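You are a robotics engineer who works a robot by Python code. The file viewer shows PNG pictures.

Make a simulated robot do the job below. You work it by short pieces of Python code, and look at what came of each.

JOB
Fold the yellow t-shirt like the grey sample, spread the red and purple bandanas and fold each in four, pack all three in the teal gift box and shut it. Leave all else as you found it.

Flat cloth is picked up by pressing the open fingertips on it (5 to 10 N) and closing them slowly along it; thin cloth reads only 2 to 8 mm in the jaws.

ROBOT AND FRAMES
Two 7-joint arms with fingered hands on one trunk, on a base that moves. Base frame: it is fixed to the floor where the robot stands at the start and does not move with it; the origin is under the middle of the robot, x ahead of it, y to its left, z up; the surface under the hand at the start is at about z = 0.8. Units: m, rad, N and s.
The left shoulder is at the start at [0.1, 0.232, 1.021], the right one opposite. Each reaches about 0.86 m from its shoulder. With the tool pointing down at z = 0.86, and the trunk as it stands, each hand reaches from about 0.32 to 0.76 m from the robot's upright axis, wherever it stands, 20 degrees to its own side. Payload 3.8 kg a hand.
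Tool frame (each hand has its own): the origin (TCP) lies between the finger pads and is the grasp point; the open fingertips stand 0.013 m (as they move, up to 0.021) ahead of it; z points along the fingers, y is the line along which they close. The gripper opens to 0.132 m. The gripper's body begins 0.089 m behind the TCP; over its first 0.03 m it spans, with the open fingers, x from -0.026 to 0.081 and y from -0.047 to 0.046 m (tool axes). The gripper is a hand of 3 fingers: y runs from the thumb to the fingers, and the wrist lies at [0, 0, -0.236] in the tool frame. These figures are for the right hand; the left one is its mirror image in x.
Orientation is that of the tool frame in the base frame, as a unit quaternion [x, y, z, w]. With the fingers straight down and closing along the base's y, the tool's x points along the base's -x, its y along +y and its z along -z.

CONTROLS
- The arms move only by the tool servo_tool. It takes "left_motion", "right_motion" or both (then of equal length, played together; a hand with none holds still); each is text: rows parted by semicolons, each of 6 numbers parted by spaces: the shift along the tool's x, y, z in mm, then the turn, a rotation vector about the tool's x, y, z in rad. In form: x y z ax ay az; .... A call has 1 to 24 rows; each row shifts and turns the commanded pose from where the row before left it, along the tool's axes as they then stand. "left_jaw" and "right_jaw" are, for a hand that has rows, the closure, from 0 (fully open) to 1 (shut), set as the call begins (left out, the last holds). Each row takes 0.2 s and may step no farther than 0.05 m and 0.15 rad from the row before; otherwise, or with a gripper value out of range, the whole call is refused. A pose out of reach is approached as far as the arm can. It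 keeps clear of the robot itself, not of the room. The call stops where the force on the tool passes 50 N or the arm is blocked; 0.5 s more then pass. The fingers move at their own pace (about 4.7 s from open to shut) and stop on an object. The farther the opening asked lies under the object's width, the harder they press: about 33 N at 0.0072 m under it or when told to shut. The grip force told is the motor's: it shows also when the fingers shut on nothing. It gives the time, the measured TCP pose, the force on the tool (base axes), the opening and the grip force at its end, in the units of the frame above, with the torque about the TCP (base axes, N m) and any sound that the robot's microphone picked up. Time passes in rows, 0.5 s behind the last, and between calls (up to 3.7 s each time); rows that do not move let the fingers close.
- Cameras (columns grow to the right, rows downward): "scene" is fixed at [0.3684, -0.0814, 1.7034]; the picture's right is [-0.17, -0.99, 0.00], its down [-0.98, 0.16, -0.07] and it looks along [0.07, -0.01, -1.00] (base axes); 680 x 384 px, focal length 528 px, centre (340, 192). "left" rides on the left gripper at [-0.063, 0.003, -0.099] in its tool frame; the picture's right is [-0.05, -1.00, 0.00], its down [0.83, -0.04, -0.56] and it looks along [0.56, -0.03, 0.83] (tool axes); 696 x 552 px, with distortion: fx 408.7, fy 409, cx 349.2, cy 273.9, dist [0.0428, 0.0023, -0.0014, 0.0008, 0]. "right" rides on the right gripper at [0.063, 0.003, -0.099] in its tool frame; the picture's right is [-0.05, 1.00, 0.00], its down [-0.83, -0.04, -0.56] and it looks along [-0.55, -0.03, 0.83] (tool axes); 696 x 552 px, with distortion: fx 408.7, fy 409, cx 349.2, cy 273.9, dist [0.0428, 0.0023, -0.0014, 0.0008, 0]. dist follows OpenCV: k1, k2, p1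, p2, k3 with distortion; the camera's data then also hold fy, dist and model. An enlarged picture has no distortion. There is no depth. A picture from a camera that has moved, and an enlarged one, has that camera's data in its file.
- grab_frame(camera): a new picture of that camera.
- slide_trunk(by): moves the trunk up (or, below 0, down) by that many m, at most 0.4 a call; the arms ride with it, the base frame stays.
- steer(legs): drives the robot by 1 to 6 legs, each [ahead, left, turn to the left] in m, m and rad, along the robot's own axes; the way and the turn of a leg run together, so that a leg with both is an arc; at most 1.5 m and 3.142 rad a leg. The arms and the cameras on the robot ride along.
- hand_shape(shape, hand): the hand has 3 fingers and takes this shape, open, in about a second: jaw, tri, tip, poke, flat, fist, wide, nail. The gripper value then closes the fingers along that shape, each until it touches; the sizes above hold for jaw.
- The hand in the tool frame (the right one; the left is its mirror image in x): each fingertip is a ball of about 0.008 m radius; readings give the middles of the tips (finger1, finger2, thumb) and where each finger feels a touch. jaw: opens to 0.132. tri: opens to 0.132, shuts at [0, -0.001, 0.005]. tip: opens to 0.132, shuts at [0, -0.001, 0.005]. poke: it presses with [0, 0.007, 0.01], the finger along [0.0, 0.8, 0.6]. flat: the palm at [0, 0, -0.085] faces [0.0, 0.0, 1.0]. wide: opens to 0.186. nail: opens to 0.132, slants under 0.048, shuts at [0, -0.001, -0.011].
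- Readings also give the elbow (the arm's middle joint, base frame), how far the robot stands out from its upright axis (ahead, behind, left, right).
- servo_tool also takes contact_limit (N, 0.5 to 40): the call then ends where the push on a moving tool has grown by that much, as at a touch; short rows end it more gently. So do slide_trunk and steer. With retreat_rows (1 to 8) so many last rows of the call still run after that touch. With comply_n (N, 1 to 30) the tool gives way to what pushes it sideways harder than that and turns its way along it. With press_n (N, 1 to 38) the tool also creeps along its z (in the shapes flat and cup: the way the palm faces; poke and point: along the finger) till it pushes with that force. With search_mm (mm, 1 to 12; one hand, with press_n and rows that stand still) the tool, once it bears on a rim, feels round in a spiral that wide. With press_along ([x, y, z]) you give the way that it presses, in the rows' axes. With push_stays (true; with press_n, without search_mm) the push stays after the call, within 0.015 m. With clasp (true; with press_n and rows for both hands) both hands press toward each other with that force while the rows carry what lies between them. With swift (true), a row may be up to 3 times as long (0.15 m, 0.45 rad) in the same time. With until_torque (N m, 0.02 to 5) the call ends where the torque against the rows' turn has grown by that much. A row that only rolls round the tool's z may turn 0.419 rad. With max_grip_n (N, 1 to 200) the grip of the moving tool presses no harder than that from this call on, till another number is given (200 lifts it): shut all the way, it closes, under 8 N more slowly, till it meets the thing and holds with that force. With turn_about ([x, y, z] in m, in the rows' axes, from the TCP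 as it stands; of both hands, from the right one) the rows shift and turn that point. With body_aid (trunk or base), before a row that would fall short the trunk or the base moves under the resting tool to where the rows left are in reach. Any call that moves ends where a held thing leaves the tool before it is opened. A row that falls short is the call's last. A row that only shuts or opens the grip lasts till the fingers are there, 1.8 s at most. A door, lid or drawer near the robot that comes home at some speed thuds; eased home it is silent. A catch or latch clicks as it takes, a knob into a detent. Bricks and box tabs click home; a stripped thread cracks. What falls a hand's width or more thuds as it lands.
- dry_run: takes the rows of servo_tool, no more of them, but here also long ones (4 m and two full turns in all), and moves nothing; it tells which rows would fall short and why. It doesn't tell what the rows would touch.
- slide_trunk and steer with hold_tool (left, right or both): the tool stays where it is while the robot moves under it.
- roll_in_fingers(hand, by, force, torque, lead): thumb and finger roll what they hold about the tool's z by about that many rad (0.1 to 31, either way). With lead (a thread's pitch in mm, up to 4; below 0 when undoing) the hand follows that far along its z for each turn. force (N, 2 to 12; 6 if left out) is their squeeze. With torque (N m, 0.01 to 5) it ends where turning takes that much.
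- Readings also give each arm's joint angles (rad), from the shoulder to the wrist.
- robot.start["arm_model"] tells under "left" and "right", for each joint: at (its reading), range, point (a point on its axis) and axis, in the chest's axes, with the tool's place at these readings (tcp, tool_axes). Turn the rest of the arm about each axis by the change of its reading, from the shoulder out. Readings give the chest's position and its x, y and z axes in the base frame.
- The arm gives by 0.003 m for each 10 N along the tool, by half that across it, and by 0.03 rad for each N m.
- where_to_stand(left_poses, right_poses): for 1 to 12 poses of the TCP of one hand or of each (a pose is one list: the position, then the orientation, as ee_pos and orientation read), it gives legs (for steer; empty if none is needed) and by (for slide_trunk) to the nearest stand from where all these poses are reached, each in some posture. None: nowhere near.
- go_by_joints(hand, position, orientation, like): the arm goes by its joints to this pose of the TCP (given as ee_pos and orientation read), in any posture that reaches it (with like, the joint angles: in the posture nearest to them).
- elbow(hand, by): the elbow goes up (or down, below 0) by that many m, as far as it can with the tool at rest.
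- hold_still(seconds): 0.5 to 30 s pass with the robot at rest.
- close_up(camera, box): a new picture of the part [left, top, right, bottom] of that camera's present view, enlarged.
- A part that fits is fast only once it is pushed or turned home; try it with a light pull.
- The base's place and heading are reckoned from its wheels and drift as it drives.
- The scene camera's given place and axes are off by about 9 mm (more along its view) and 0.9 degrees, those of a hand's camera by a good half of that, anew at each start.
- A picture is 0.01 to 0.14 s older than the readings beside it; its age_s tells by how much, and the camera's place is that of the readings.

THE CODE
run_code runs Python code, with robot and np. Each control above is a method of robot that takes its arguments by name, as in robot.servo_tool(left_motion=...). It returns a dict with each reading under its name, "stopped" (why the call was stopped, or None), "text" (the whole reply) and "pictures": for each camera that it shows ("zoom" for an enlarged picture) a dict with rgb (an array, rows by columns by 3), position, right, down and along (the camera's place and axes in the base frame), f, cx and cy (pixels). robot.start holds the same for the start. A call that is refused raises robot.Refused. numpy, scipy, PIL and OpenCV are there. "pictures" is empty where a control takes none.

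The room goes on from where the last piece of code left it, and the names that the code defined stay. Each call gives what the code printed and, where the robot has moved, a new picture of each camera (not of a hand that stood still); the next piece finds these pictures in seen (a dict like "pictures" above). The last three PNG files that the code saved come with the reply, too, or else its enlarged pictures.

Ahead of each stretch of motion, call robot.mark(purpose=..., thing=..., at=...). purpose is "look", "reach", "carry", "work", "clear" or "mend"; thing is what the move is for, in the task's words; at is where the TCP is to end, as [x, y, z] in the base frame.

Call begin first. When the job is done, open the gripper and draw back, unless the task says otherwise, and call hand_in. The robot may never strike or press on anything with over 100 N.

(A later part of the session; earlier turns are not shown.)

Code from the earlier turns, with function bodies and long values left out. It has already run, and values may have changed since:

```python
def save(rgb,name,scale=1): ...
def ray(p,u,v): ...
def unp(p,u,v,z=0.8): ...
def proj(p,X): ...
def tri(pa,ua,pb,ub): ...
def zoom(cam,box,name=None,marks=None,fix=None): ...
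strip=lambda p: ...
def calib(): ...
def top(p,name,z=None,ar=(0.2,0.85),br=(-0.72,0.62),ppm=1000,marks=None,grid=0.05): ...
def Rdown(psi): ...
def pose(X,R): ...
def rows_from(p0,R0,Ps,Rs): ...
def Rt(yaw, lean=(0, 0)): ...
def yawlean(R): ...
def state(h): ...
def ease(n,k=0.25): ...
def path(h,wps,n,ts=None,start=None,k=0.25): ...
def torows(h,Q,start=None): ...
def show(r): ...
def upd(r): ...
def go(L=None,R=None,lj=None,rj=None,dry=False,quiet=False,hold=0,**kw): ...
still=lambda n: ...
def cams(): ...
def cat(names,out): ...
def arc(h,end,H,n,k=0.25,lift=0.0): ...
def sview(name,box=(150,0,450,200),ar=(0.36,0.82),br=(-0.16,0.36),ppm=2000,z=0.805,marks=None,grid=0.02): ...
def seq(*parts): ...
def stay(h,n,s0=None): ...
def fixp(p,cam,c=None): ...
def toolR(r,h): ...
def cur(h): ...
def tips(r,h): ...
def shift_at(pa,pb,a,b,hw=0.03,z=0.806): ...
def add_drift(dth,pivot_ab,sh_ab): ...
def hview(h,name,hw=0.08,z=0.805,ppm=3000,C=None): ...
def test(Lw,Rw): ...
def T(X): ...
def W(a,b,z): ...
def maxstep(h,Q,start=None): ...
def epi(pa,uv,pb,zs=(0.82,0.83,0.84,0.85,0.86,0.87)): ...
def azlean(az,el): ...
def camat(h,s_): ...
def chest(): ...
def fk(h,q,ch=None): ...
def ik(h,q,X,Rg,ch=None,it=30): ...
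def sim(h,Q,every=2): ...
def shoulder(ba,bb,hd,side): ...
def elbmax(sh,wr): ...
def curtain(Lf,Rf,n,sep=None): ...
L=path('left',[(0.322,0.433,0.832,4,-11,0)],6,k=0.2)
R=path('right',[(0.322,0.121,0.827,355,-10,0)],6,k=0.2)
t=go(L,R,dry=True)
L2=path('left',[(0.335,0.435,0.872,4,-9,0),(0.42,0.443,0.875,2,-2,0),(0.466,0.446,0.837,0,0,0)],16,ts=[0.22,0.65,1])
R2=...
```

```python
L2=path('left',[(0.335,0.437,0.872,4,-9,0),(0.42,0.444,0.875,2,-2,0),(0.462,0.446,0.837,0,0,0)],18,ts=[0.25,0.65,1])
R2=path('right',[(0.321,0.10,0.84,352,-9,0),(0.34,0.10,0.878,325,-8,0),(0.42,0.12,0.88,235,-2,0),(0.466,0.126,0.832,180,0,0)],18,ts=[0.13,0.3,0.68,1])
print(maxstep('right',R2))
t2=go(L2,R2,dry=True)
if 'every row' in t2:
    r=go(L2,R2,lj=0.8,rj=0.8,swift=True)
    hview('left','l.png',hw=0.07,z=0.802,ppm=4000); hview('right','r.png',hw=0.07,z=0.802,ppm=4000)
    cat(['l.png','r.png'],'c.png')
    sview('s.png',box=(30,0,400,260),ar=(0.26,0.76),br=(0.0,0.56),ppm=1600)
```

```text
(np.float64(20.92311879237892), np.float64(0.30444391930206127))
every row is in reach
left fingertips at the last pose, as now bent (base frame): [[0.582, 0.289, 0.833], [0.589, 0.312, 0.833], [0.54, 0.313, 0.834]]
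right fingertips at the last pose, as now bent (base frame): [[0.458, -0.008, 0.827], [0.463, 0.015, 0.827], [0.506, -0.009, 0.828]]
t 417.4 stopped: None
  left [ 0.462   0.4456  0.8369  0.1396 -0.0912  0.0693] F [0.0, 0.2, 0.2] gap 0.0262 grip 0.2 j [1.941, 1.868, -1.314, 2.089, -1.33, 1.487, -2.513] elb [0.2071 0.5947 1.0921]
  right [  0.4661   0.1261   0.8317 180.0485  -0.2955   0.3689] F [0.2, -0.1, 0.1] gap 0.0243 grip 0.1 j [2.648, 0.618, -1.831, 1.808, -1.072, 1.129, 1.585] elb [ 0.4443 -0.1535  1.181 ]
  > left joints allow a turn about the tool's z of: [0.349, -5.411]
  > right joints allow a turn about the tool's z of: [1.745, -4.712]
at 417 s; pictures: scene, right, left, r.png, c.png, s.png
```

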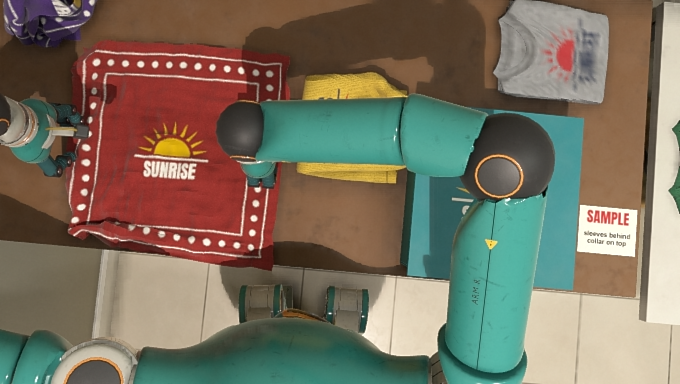

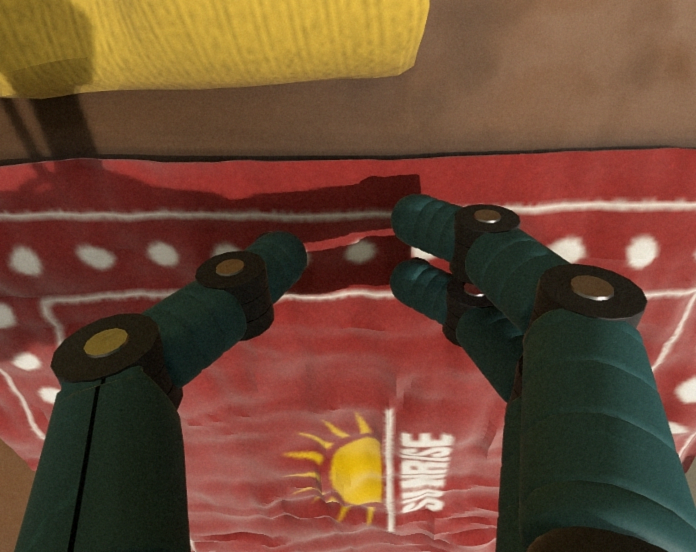

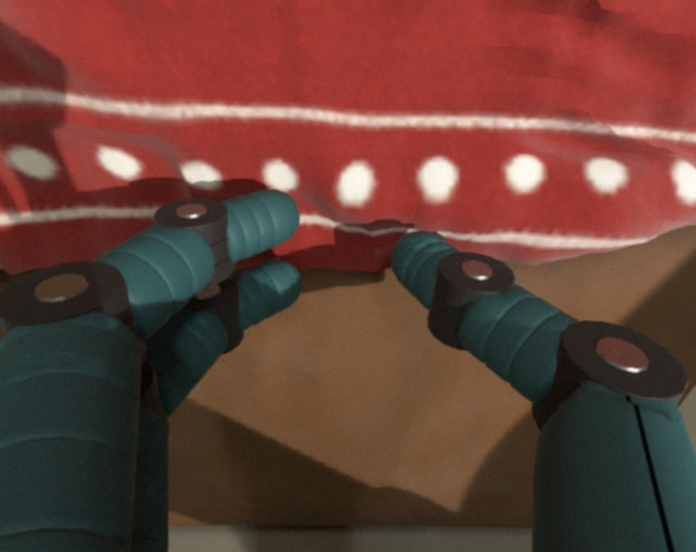

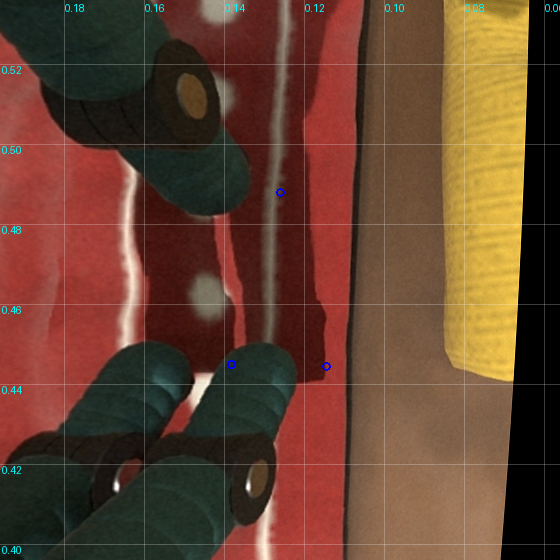

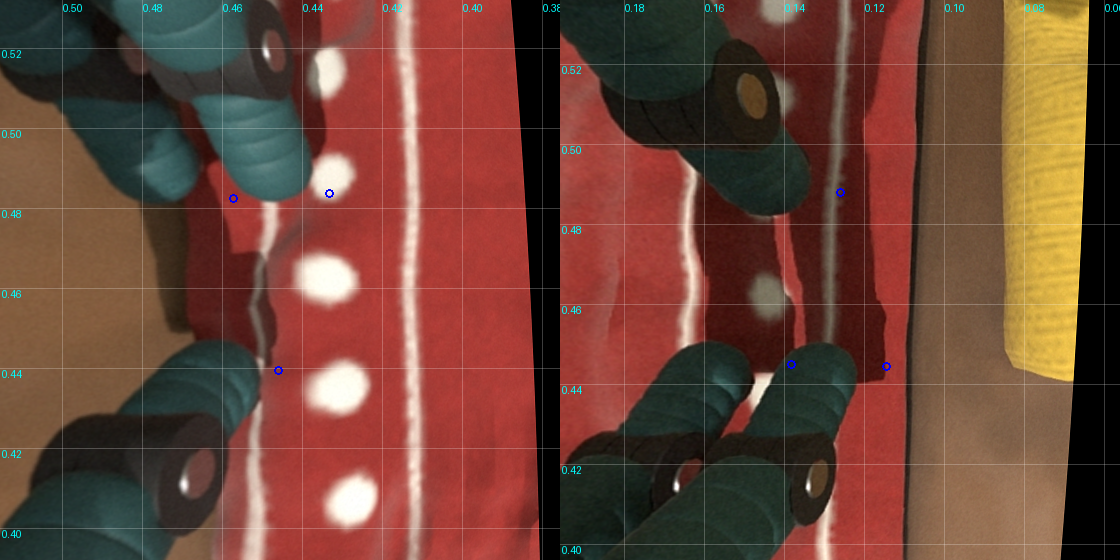

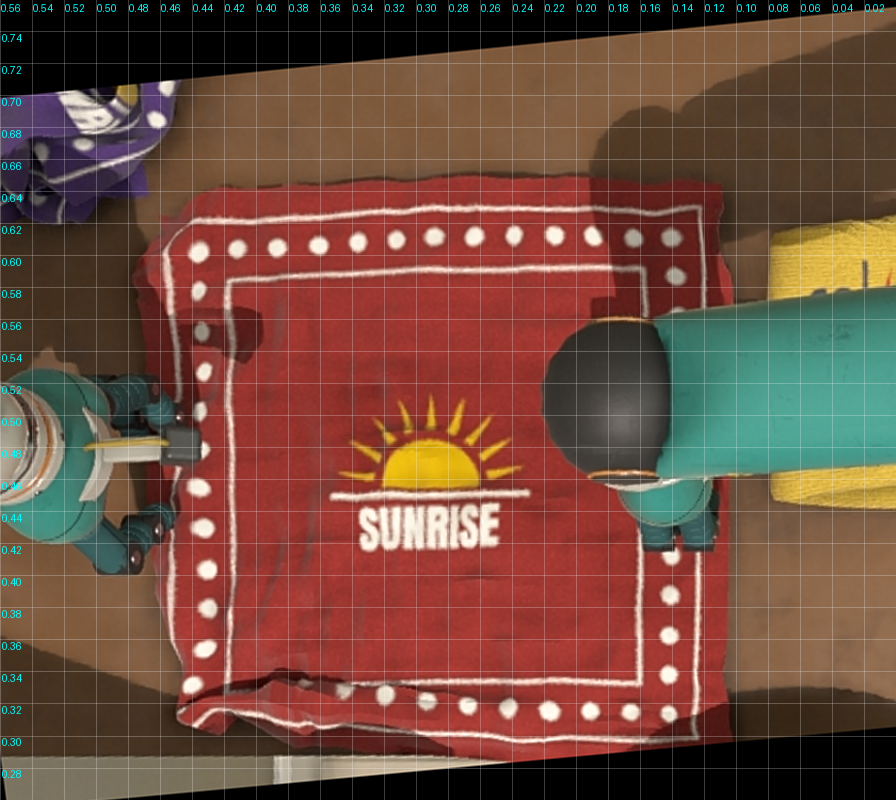

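```python
robot.mark(purpose='work',thing='red bandana',at=list(W(0.462,0.441,0.818)))
L=path('left',[(0.4625,0.4415,0.8195,0,0,0)],3)
R=path('right',[(0.462,0.130,0.8145,180,0,0)],3)
r=go(L,R,quiet=True)
r=go(still(3),still(3),press_n=6,quiet=True); print(state('left'),state('right'),r['left_force'],r['right_force'])
r=go(still(8),still(8),lj=1,rj=1,press_n=6,quiet=True); print(state('left'),state('right'),r['left_grasp_force'],r['right_grasp_force'],r['left_fingertips'],r['right_fingertips'])
robot.mark(purpose='work',thing='red bandana',at=list(W(0.462,0.442,0.88)))
L=path('left',[(0.461,0.442,0.885,0,0,0)],5)
R=path('right',[(0.461,0.129,0.88,180,0,0)],5)
r=go(L,R)
```

```text
[ 0.4627  0.4408  0.8172 -0.1121  0.3908  0.1343] [  0.4618   0.1298   0.8129 180.1396   0.       0.    ] [0.9, 0.7, 5.1] [0.1, -1.0, 6.4]
[ 0.4628  0.441   0.8118 -0.1814  0.1391  0.182 ] [  0.4616   0.1299   0.812  180.1396   0.2298   0.1132] 32.4 33.6 [[-0.012, -0.0078, -0.0003], [0.0123, -0.0069, 0.0006], [-0.0001, 0.0104, -0.0033]] [[0.0122, 0.0032, 0.0035], [-0.0115, 0.0027, 0.0036], [0.0001, -0.0053, 0.0034]]
t 425.7 stopped: None
  left [ 0.4606  0.4427  0.8829 -0.1814 -0.0215  0.1605] F [0.2, 0.4, 0.2] gap 0.0 grip 3.3 j [1.981, 1.868, -1.208, 2.056, -1.26, 1.618, -2.519] elb [0.2062 0.5934 1.096 ]
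  right [  0.4615   0.1288   0.8774 179.7273  -0.4123   0.0269] F [0.5, -0.2, -0.2] gap 0.0 grip 33.2 j [2.686, 0.646, -1.747, 1.775, -1.014, 1.246, 1.574] elb [ 0.4367 -0.1595  1.1942]
  > left joints allow a turn about the tool's z of: [0.349, -5.411]
  > right joints allow a turn about the tool's z of: [1.571, -4.712]
at 426 s; pictures: scene, right, left
```

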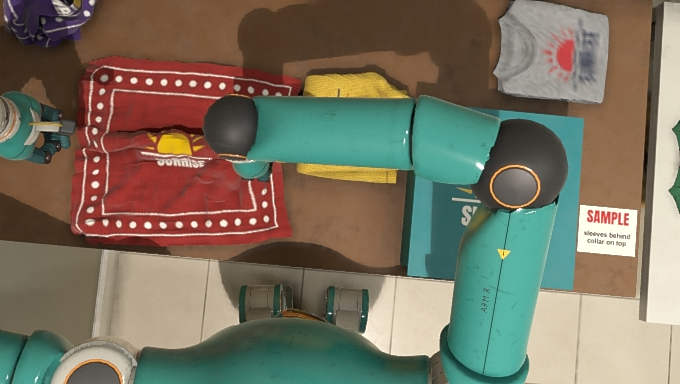

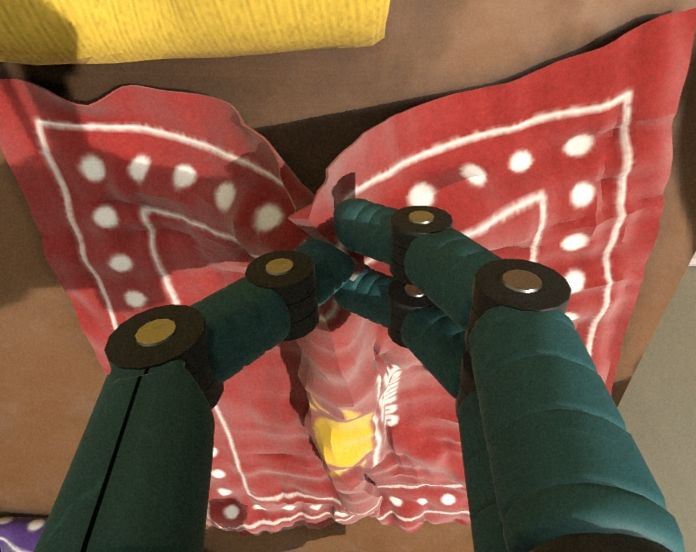

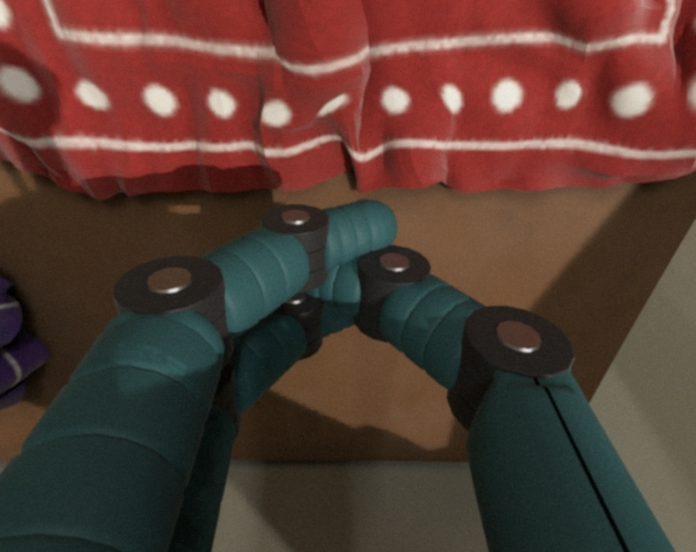

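```python
hview('left','l.png',hw=0.10,z=0.803,ppm=4000)
zl=fixp(zoom('left',(200,0,480,220),'zl.png'),'left')
sview('s.png',box=(40,60,200,220),ar=(0.36,0.58),br=(0.30,0.52),ppm=3600)
```

```text
at 428 s; pictures: l.png, zl.png, s.png
```

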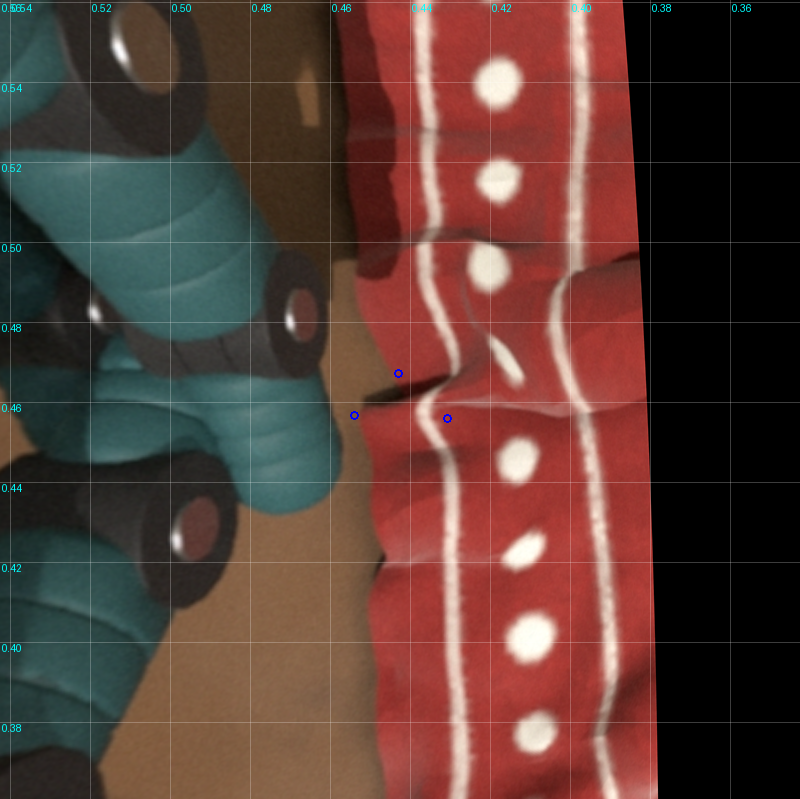

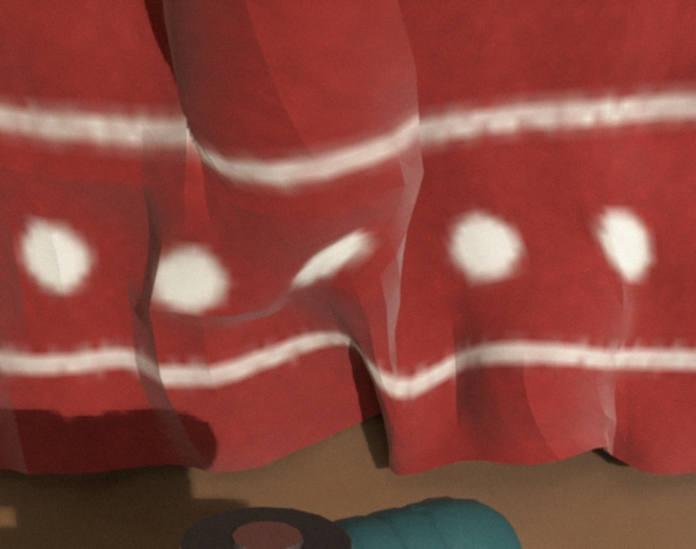

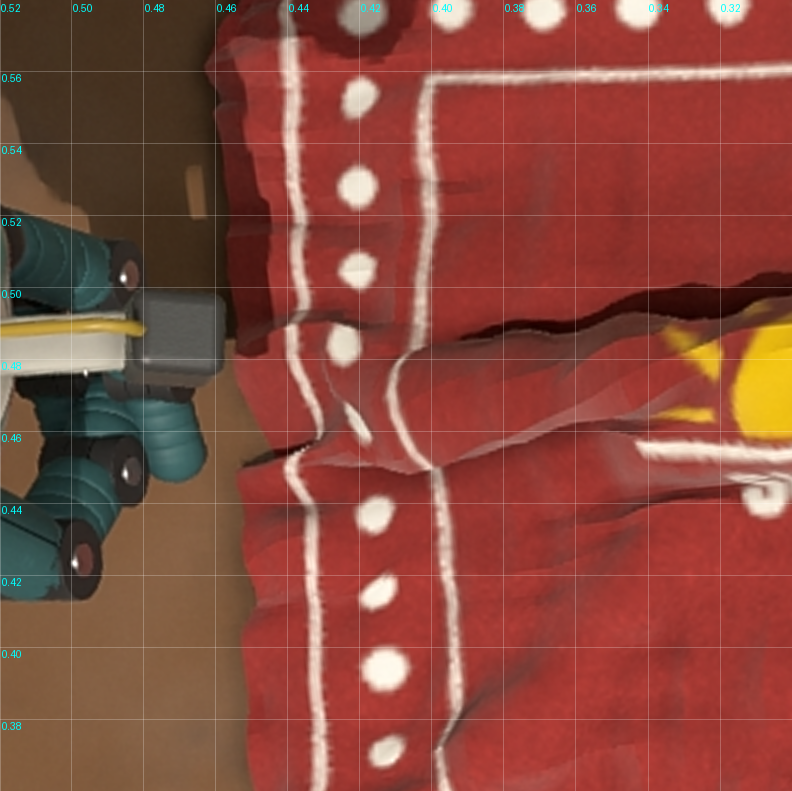

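```python
robot.mark(purpose='mend',thing='red bandana',at=list(W(0.4585,0.424,0.818)))
L=path('left',[(0.459,0.428,0.86,-2,0,0),(0.4585,0.424,0.8205,-2,0,0)],11,ts=[0.6,1])
t=go(L,None,dry=True)
r=go(L,None,lj=0.72,quiet=True); print(r['left_fingertips'])
r=go(still(3),None,press_n=7,quiet=True); print(state('left'),r['left_force'])
hview('left','l.png',hw=0.07,z=0.802,ppm=4000)
```

```text
every row is in reach
left fingertips at the last pose, as now bent (base frame): [[0.542, 0.278, 0.82], [0.55, 0.3, 0.82], [0.556, 0.286, 0.825]]
[[-0.0122, 0.0269, 0.005], [0.0122, 0.0263, 0.0045], [-0.0003, -0.0285, 0.0039]]
[ 0.4589  0.4231  0.817  -1.8313  0.2702 -0.2127] [0.0, 0.6, 7.2]
at 432 s; pictures: scene, left, l.png
```

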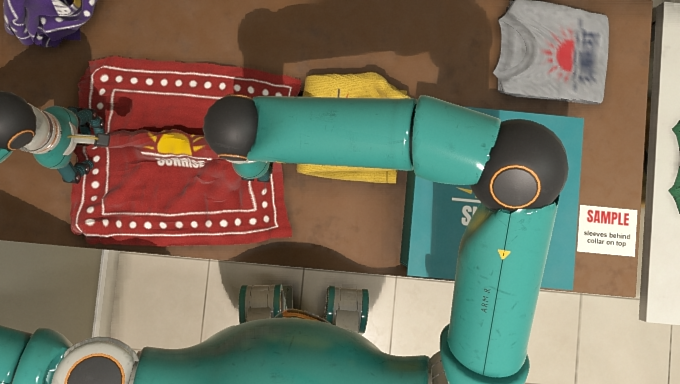

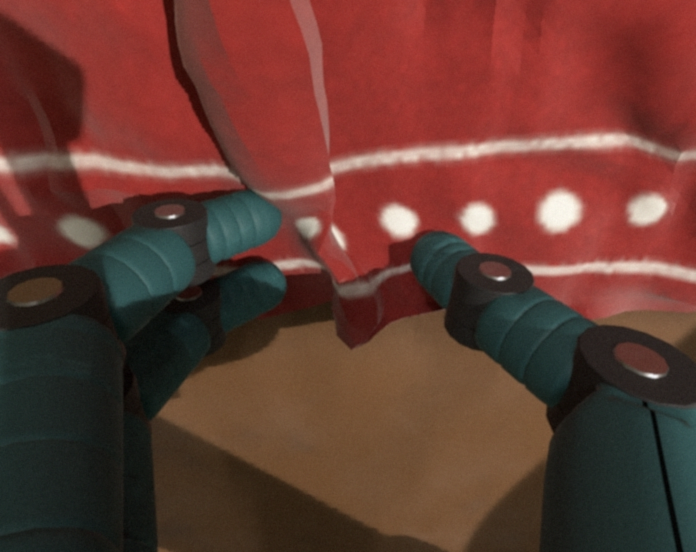

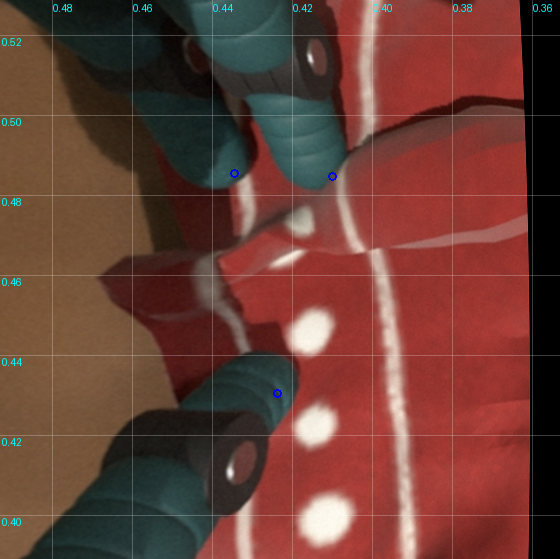

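```python
def held(r,h):
    f=np.array(r[h+'_fingertips']); return (max(f[0,1],f[1,1])-f[2,1])
r=go(still(10),None,lj=1,press_n=6,quiet=True); print(state('left'),r['left_grasp_force'],r['left_fingertips'],held(r,'left'))
if held(r,'left')>0.003 and r['left_grasp_force']>28:
    robot.mark(purpose='work',thing='red bandana',at=list(W(0.425,0.436,1.02)))
    L=path('left',[(0.458,0.432,0.89,0,0,0),(0.447,0.436,0.97,0,0,0),(0.425,0.436,1.015,0,0,0)],11,ts=[0.35,0.72,1])
    R=path('right',[(0.459,0.126,0.905,180,0,0),(0.447,0.122,0.978,180,0,0),(0.425,0.122,1.022,180,0,0)],11,ts=[0.35,0.72,1])
    t=go(L,R,dry=True); sim('left',L,5)
    if 'every row' in t: r=go(L,R)
```

```text
[ 0.4592  0.4232  0.8168 -1.8313  0.1284 -0.3928] 32.3 [[-0.0117, 0.0059, 0.0049], [0.0119, 0.0064, 0.0028], [0.0003, -0.0046, 0.0025]] 0.011
every row is in reach
left fingertips at the last pose, as now bent (base frame): [[0.527, 0.294, 1.007], [0.534, 0.318, 1.009], [0.521, 0.309, 1.009]]
right fingertips at the last pose, as now bent (base frame): [[0.435, -0.005, 1.018], [0.443, 0.018, 1.019], [0.447, 0.004, 1.019]]
0 [0.459 0.424 0.823] elb [0.213 0.594 1.087] wr [0.459 0.426 1.06 ] q [ 1.86  1.84 -1.25  2.14 -1.35  1.45 -2.47] err 0.0001
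5 [0.454 0.435 0.936] elb [0.208 0.591 1.102] wr [0.454 0.435 1.172] q [ 2.05  1.85 -1.1   2.02 -1.18  1.77 -2.48] err 0.0
10 [0.425 0.436 1.015] elb [0.207 0.588 1.114] wr [0.425 0.436 1.251] q [ 2.28  1.84 -1.09  1.95 -1.07  2.   -2.44] err 0.0
t 438.4 stopped: None
  left [ 0.4247  0.4352  1.0137  0.2092 -0.0693 -0.0913] F [-0.7, -3.5, 0.4] gap 0.0 grip 32.8 j [2.169, 1.836, -0.967, 1.944, -1.065, 2.011, -2.424] elb [0.2119 0.5878 1.11  ]
  right [  0.4249   0.1233   1.0226 179.8879   0.3644  -0.2781] F [1.3, 3.5, -0.2] gap 0.0 grip 33.2 j [2.765, 0.702, -1.414, 1.66, -0.913, 1.632, 1.63] elb [ 0.416  -0.1745  1.2238]
  > left joints allow a turn about the tool's z of: [0.524, -5.411]
  > right joints allow a turn about the tool's z of: [1.396, -4.712]
at 439 s; pictures: scene, right, left
```

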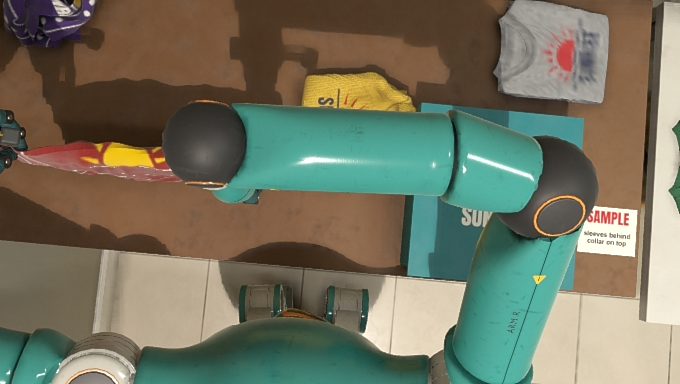

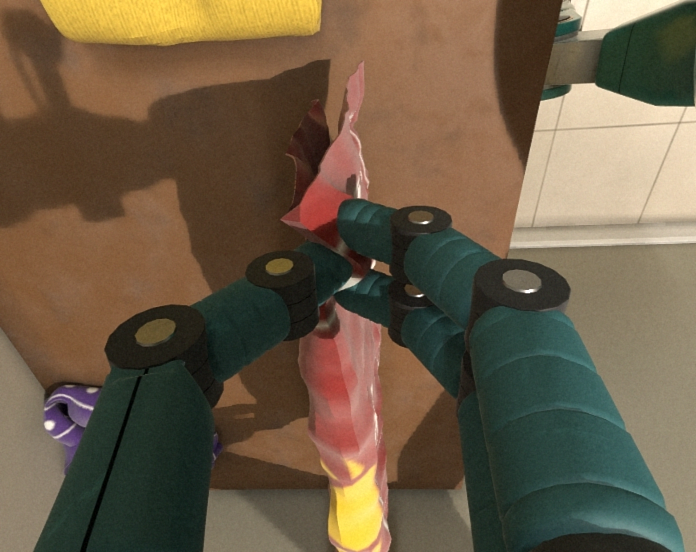

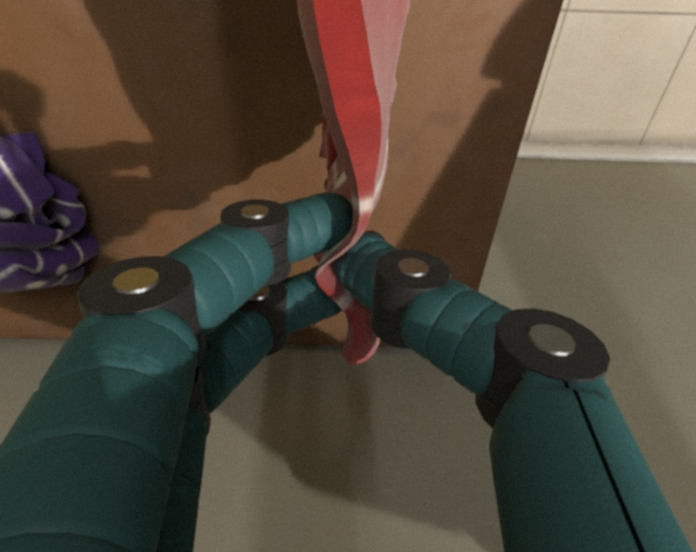

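```python
robot.mark(purpose='work',thing='red bandana',at=list(W(0.605,0.425,0.83)))
L=path('left',[(0.425,0.428,0.968,0,-1,0),(0.475,0.426,0.91,0,-6,0),(0.55,0.425,0.853,0,-14,0),(0.602,0.425,0.831,0,-19,0)],15,ts=[0.2,0.46,0.78,1])
R=path('right',[(0.427,0.119,0.978,180,-1,0),(0.48,0.117,0.917,180,-6,0),(0.56,0.116,0.853,180,-14,0),(0.614,0.116,0.827,180,-19,0)],15,ts=[0.2,0.46,0.78,1])
t=go(L,R,dry=True); sim('left',L,7); sim('right',R,7)
if 'every row' in t:
    r=go(L,R)
    sview('s.png',box=(30,0,400,260),ar=(0.36,0.76),br=(0.0,0.56),ppm=1600)
```

```text
every row is in reach
left fingertips at the last pose, as now bent (base frame): [[0.694, 0.238, 0.823], [0.701, 0.261, 0.825], [0.688, 0.252, 0.828]]
right fingertips at the last pose, as now bent (base frame): [[0.615, -0.062, 0.823], [0.622, -0.039, 0.823], [0.626, -0.052, 0.821]]
0 [0.425 0.434 1.01 ] elb [0.208 0.589 1.11 ] wr [0.425 0.435 1.246] q [ 2.16  1.84 -0.97  1.96 -1.07  2.   -2.42] err 0.0
7 [0.493 0.426 0.894] elb [0.271 0.576 1.081] wr [0.525 0.426 1.128] q [ 1.97  1.65 -1.14  1.83 -1.23  1.81 -2.49] err 0.0
14 [0.602 0.425 0.831] elb [0.388 0.495 1.038] wr [0.679 0.425 1.054] q [ 1.98  1.19 -1.27  1.12 -1.38  1.93 -2.78] err 0.0001
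0 [0.425 0.123 1.019] elb [ 0.419 -0.173  1.223] wr [0.423 0.124 1.255] q [ 2.76  0.7  -1.42  1.67 -0.92  1.62  1.63] err 0.0
7 [0.499 0.117 0.899] elb [ 0.465 -0.175  1.143] wr [0.531 0.117 1.133] q [ 2.49  0.68 -1.53  1.56 -1.03  1.52  1.43] err 0.0
14 [0.614 0.116 0.827] elb [ 0.476 -0.092  1.057] wr [0.691 0.116 1.051] q [ 2.29  0.37 -1.58  0.71 -1.02  1.74  0.88] err 0.0
t 442.1 stopped: None
  left [  0.6022   0.4252   0.8294   0.247  -19.3658  -0.1982] F [-0.7, -2.9, 0.9] gap 0.0 grip 33.0 j [1.983, 1.182, -1.281, 1.108, -1.374, 1.929, -2.787] elb [0.3911 0.4921 1.039 ]
  right [  0.6125   0.1167   0.8264 180.247  -19.3194   0.0549] F [1.0, 3.2, 0.0] gap 0.0 grip 33.1 j [2.279, 0.372, -1.559, 0.712, -1.042, 1.742, 0.881] elb [ 0.4753 -0.0953  1.054 ]
  > left joints allow a turn about the tool's z of: [0.175, -5.76]
  > right joints allow a turn about the tool's z of: [2.269, -3.84]
at 442 s; pictures: scene, right, left, s.png
```

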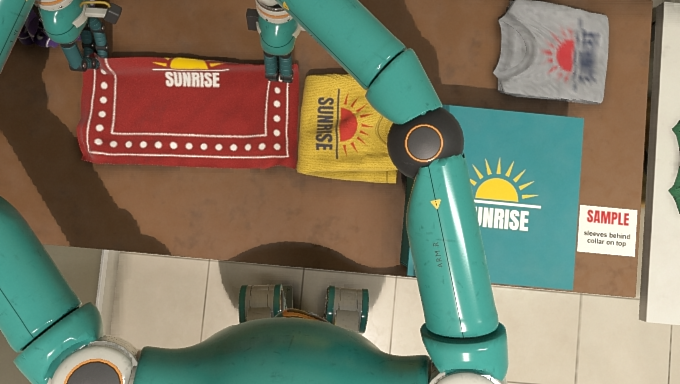

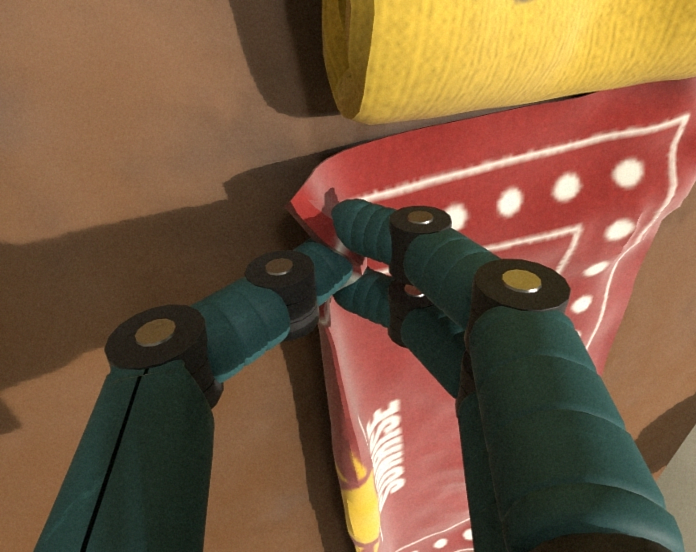

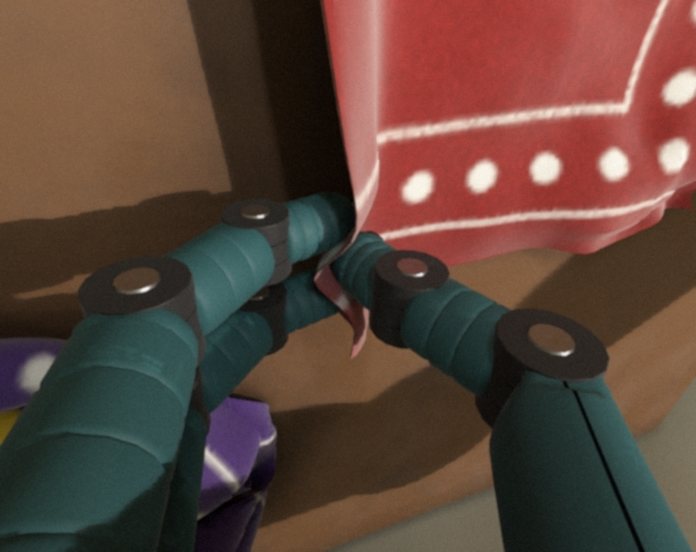

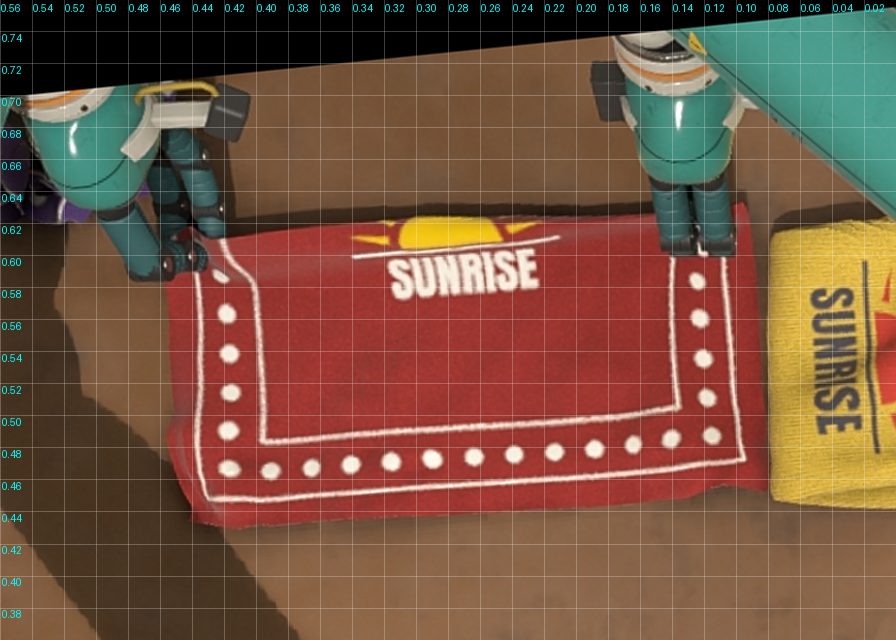

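```python
robot.mark(purpose='clear',thing='red bandana',at=list(W(0.612,0.425,0.832)))
L=path('left',[(0.613,0.423,0.831,0,-17,0)],6,k=0.2)
R=path('right',[(0.622,0.119,0.827,180,-17,0)],6,k=0.2)
t=go(L,R,dry=True)
L2=path('left',[(0.615,0.418,0.875,8,-12,0),(0.61,0.35,0.885,55,-4,0),(0.601,0.277,0.843,96,0,0)],16,ts=[0.2,0.6,1],start=L[-1])
R2=path('right',[(0.612,0.122,0.872,175,-12,0),(0.52,0.19,0.88,135,-4,0),(0.476,0.264,0.84,98,0,0)],16,ts=[0.2,0.6,1],start=R[-1])
t2=go(seq(L,L2),seq(R,R2),dry=True)
sim('right',seq(R,R2),7)
```

```text
every row is in reach
left fingertips at the last pose, as now bent (base frame): [[0.704, 0.233, 0.825], [0.711, 0.256, 0.827], [0.698, 0.247, 0.83]]
right fingertips at the last pose, as now bent (base frame): [[0.625, -0.062, 0.824], [0.632, -0.039, 0.824], [0.636, -0.053, 0.822]]
every row is in reach
left fingertips at the last pose, as now bent (base frame): [[0.664, 0.113, 0.838], [0.641, 0.117, 0.84], [0.651, 0.105, 0.84]]
right fingertips at the last pose, as now bent (base frame): [[0.518, 0.131, 0.835], [0.541, 0.128, 0.836], [0.529, 0.121, 0.836]]
0 [0.614 0.117 0.826] elb [ 0.476 -0.092  1.055] wr [0.691 0.117 1.05 ] q [ 2.28  0.37 -1.56  0.71 -1.04  1.74  0.88] err 0.0
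7 [0.621 0.119 0.844] elb [ 0.475 -0.095  1.069] wr [0.684 0.119 1.072] q [ 2.32  0.39 -1.56  0.74 -1.06  1.72  0.92] err 0.0002
14 [0.524 0.186 0.88 ] elb [ 0.456 -0.1    1.14 ] wr [0.542 0.186 1.116] q [ 2.54  0.45 -1.63  1.29 -1.03  1.46  2.1 ] err 0.0
21 [0.476 0.264 0.84 ] elb [ 0.424 -0.023  1.14 ] wr [0.476 0.264 1.076] q [ 2.62  0.2  -1.74  1.22 -0.99  1.3   2.91] err 0.0
at 442 s; pictures: scene
```

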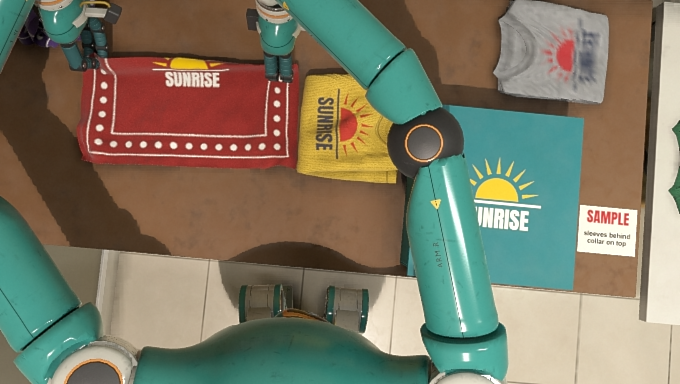

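```python
r=go(L,R,lj=0.70,rj=0.70,quiet=True)
robot.mark(purpose='reach',thing='red bandana',at=list(W(0.601,0.277,0.843)))
L2=path('left',[(0.615,0.418,0.875,8,-12,0),(0.61,0.35,0.885,55,-4,0),(0.603,0.277,0.846,96,0,0)],16,ts=[0.2,0.6,1])
R2=path('right',[(0.612,0.122,0.872,175,-12,0),(0.52,0.19,0.88,135,-4,0),(0.478,0.264,0.84,100,0,0)],16,ts=[0.2,0.6,1])
r=go(L2,R2,lj=0.68,rj=0.68,swift=True)
hview('left','l.png',hw=0.07,z=0.808,ppm=4000); hview('right','r.png',hw=0.07,z=0.805,ppm=4000)
cat(['l.png','r.png'],'c.png')
zr=fixp(zoom('right',(150,60,550,260),'zr.png'),'right')
```

```text
t 447.4 stopped: None
  left [ 0.6028  0.277   0.8464 95.6588  0.      0.    ] F [0.3, 0.4, 0.4] gap 0.0432 grip 0.1 j [2.098, 1.183, -1.312, 1.637, -1.408, 1.614, -0.593] elb [0.3929 0.4855 1.065 ]
  right [  0.4782   0.2643   0.8397 100.1418   0.0253  -0.1117] F [0.4, -0.1, 0.0] gap 0.0429 grip 0.0 j [2.602, 0.199, -1.724, 1.206, -1.007, 1.316, 2.871] elb [ 0.4257 -0.0258  1.1359]
  > left joints allow a turn about the tool's z of: [2.269, -3.665]
  > right joints allow a turn about the tool's z of: [0.175, -5.934]
at 447 s; pictures: scene, right, left, r.png, c.png, zr.png
```

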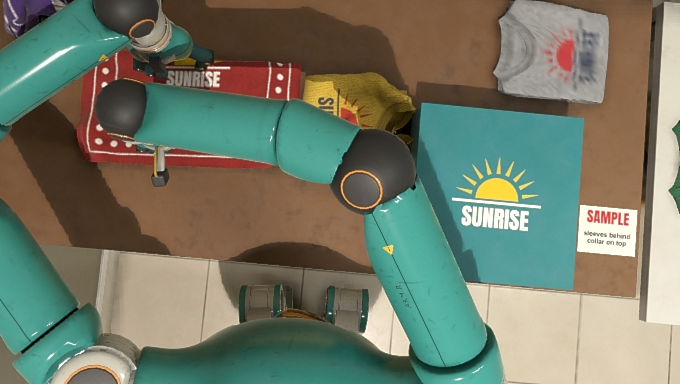

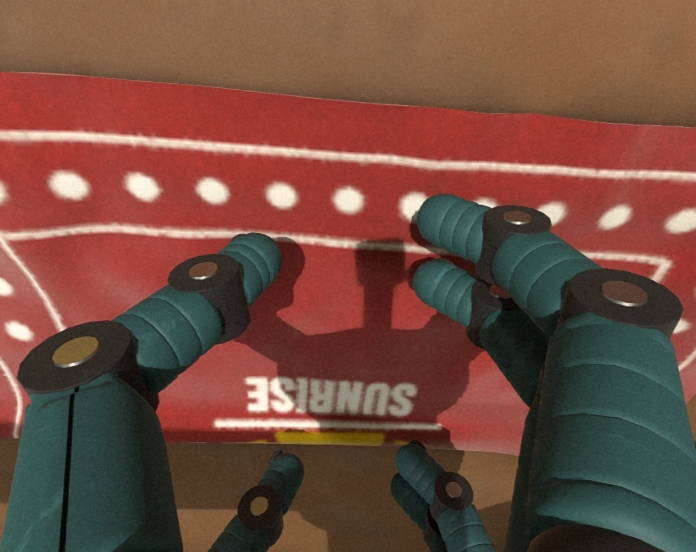

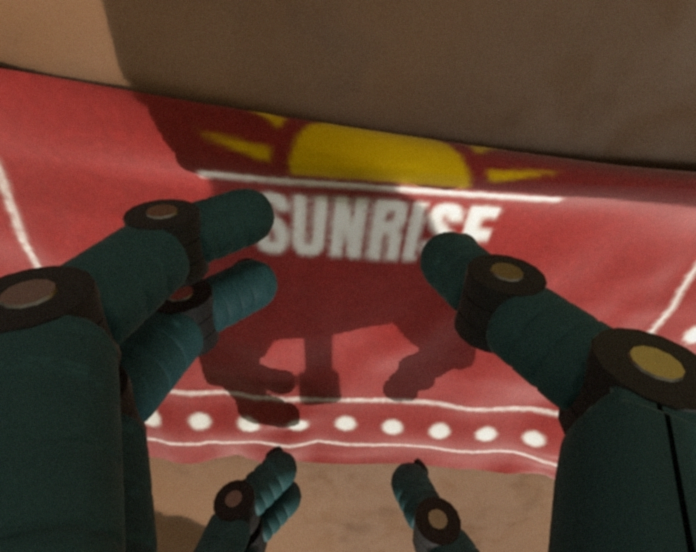

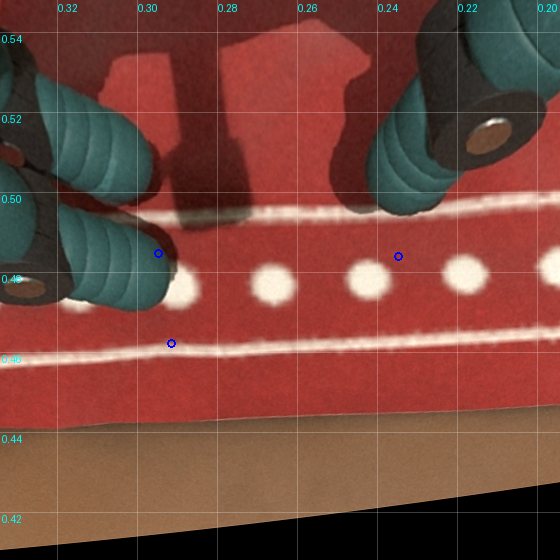

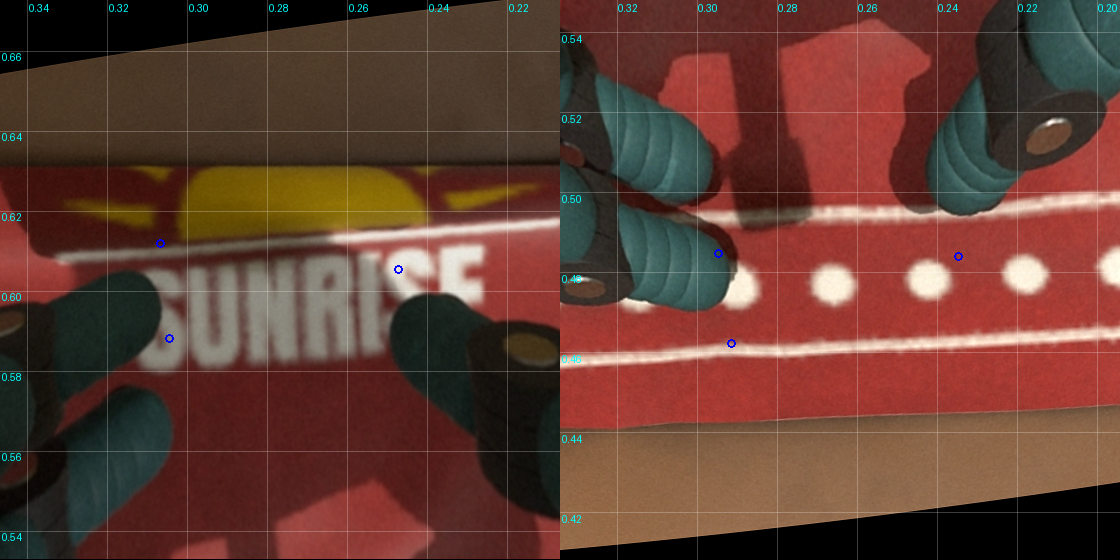

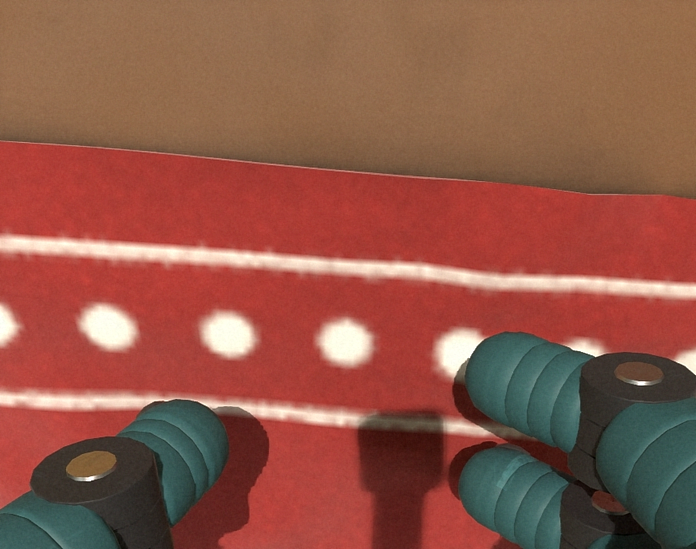

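```python
robot.mark(purpose='work',thing='red bandana',at=list(W(0.602,0.271,0.82)))
L=path('left',[(0.603,0.2715,0.8215,93,0,0)],4)
R=path('right',[(0.491,0.2665,0.817,96,0,0)],4)
t=go(L,R,dry=True)
if 'every row' in t:
    r=go(L,R,quiet=True)
    r=go(still(3),still(3),press_n=7,quiet=True); print(state('left'),state('right'),r['left_force'],r['right_force'])
    r=go(still(11),still(11),lj=1,rj=1,press_n=7,quiet=True)
    print(state('left'),state('right'),r['left_grasp_force'],r['right_grasp_force'],held(r,'left'),held(r,'right'),r['left_finger_gap'],r['right_finger_gap'])
    print(r['left_fingertips'],r['right_fingertips'])
```

```text
every row is in reach
left fingertips at the last pose, as now bent (base frame): [[0.671, 0.127, 0.817], [0.647, 0.133, 0.817], [0.647, 0.072, 0.818]]
right fingertips at the last pose, as now bent (base frame): [[0.536, 0.157, 0.812], [0.56, 0.153, 0.812], [0.538, 0.097, 0.813]]
[ 0.6031  0.2711  0.8179 93.2406  0.3208  0.1689] [ 0.4903  0.2668  0.8125 95.8968  0.0702  0.2463] [0.1, 1.0, 9.1] [0.6, -0.2, 7.3]
[ 0.6027  0.2714  0.8186 93.3546  0.3767 -0.1701] [ 0.491   0.2661  0.8129 96.011   0.2251  0.0426] 32.9 32.6 0.0178 0.0162 0.0 0.0
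[[-0.0121, 0.0075, 0.0064], [0.0117, 0.0085, 0.0044], [-0.0002, -0.0093, 0.0043]] [[0.0122, 0.0052, 0.0052], [-0.0123, 0.0046, 0.0053], [-0.0002, -0.011, 0.0042]]
at 455 s; pictures: scene, right, left
```

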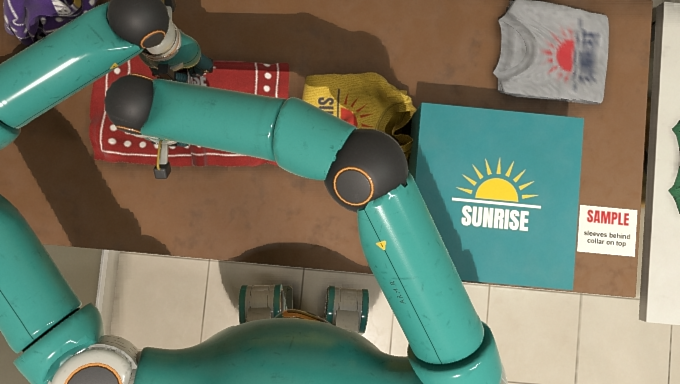

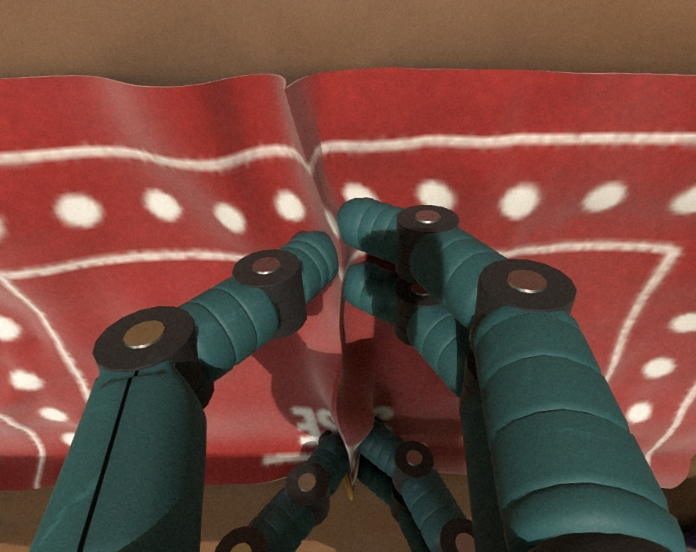

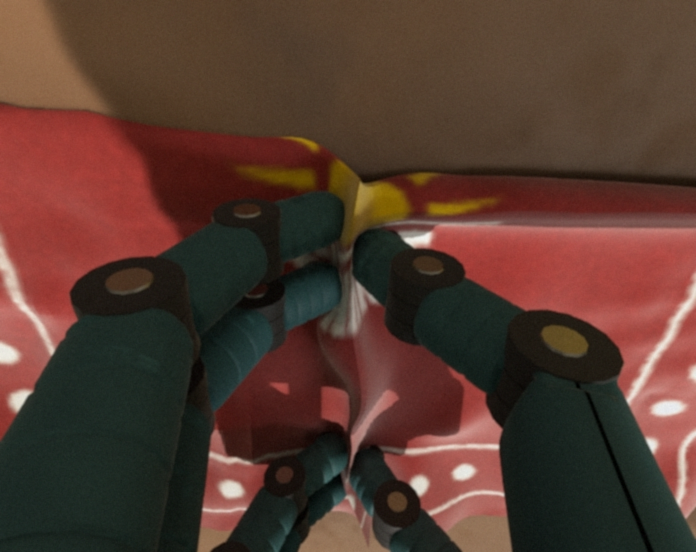

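```python
robot.mark(purpose='work',thing='red bandana',at=list(W(0.604,0.271,0.895)))
L=path('left',[(0.604,0.2715,0.897,93,0,0)],5)
R=path('right',[(0.491,0.266,0.892,96,0,0)],5)
r=go(L,R); print(held(r,'left'),held(r,'right'))
```

```text
t 455.9 stopped: None
  left [ 0.604   0.2719  0.8937 92.6709 -0.2443  0.0771] F [-0.1, 0.4, 0.4] gap 0.0 grip 33.0 j [2.161, 1.161, -1.258, 1.58, -1.368, 1.723, -0.653] elb [0.3967 0.476  1.0809]
  right [ 0.4905  0.2659  0.8888 96.011  -0.0913 -0.1338] F [0.7, -0.3, 0.0] gap 0.0 grip 32.8 j [2.655, 0.201, -1.689, 1.094, -0.956, 1.424, 2.868] elb [ 0.4157 -0.0242  1.1532]
  > left joints allow a turn about the tool's z of: [2.269, -3.665]
  > right joints allow a turn about the tool's z of: [0.175, -5.934]
0.0178 0.015
at 456 s; pictures: scene, right, left
```

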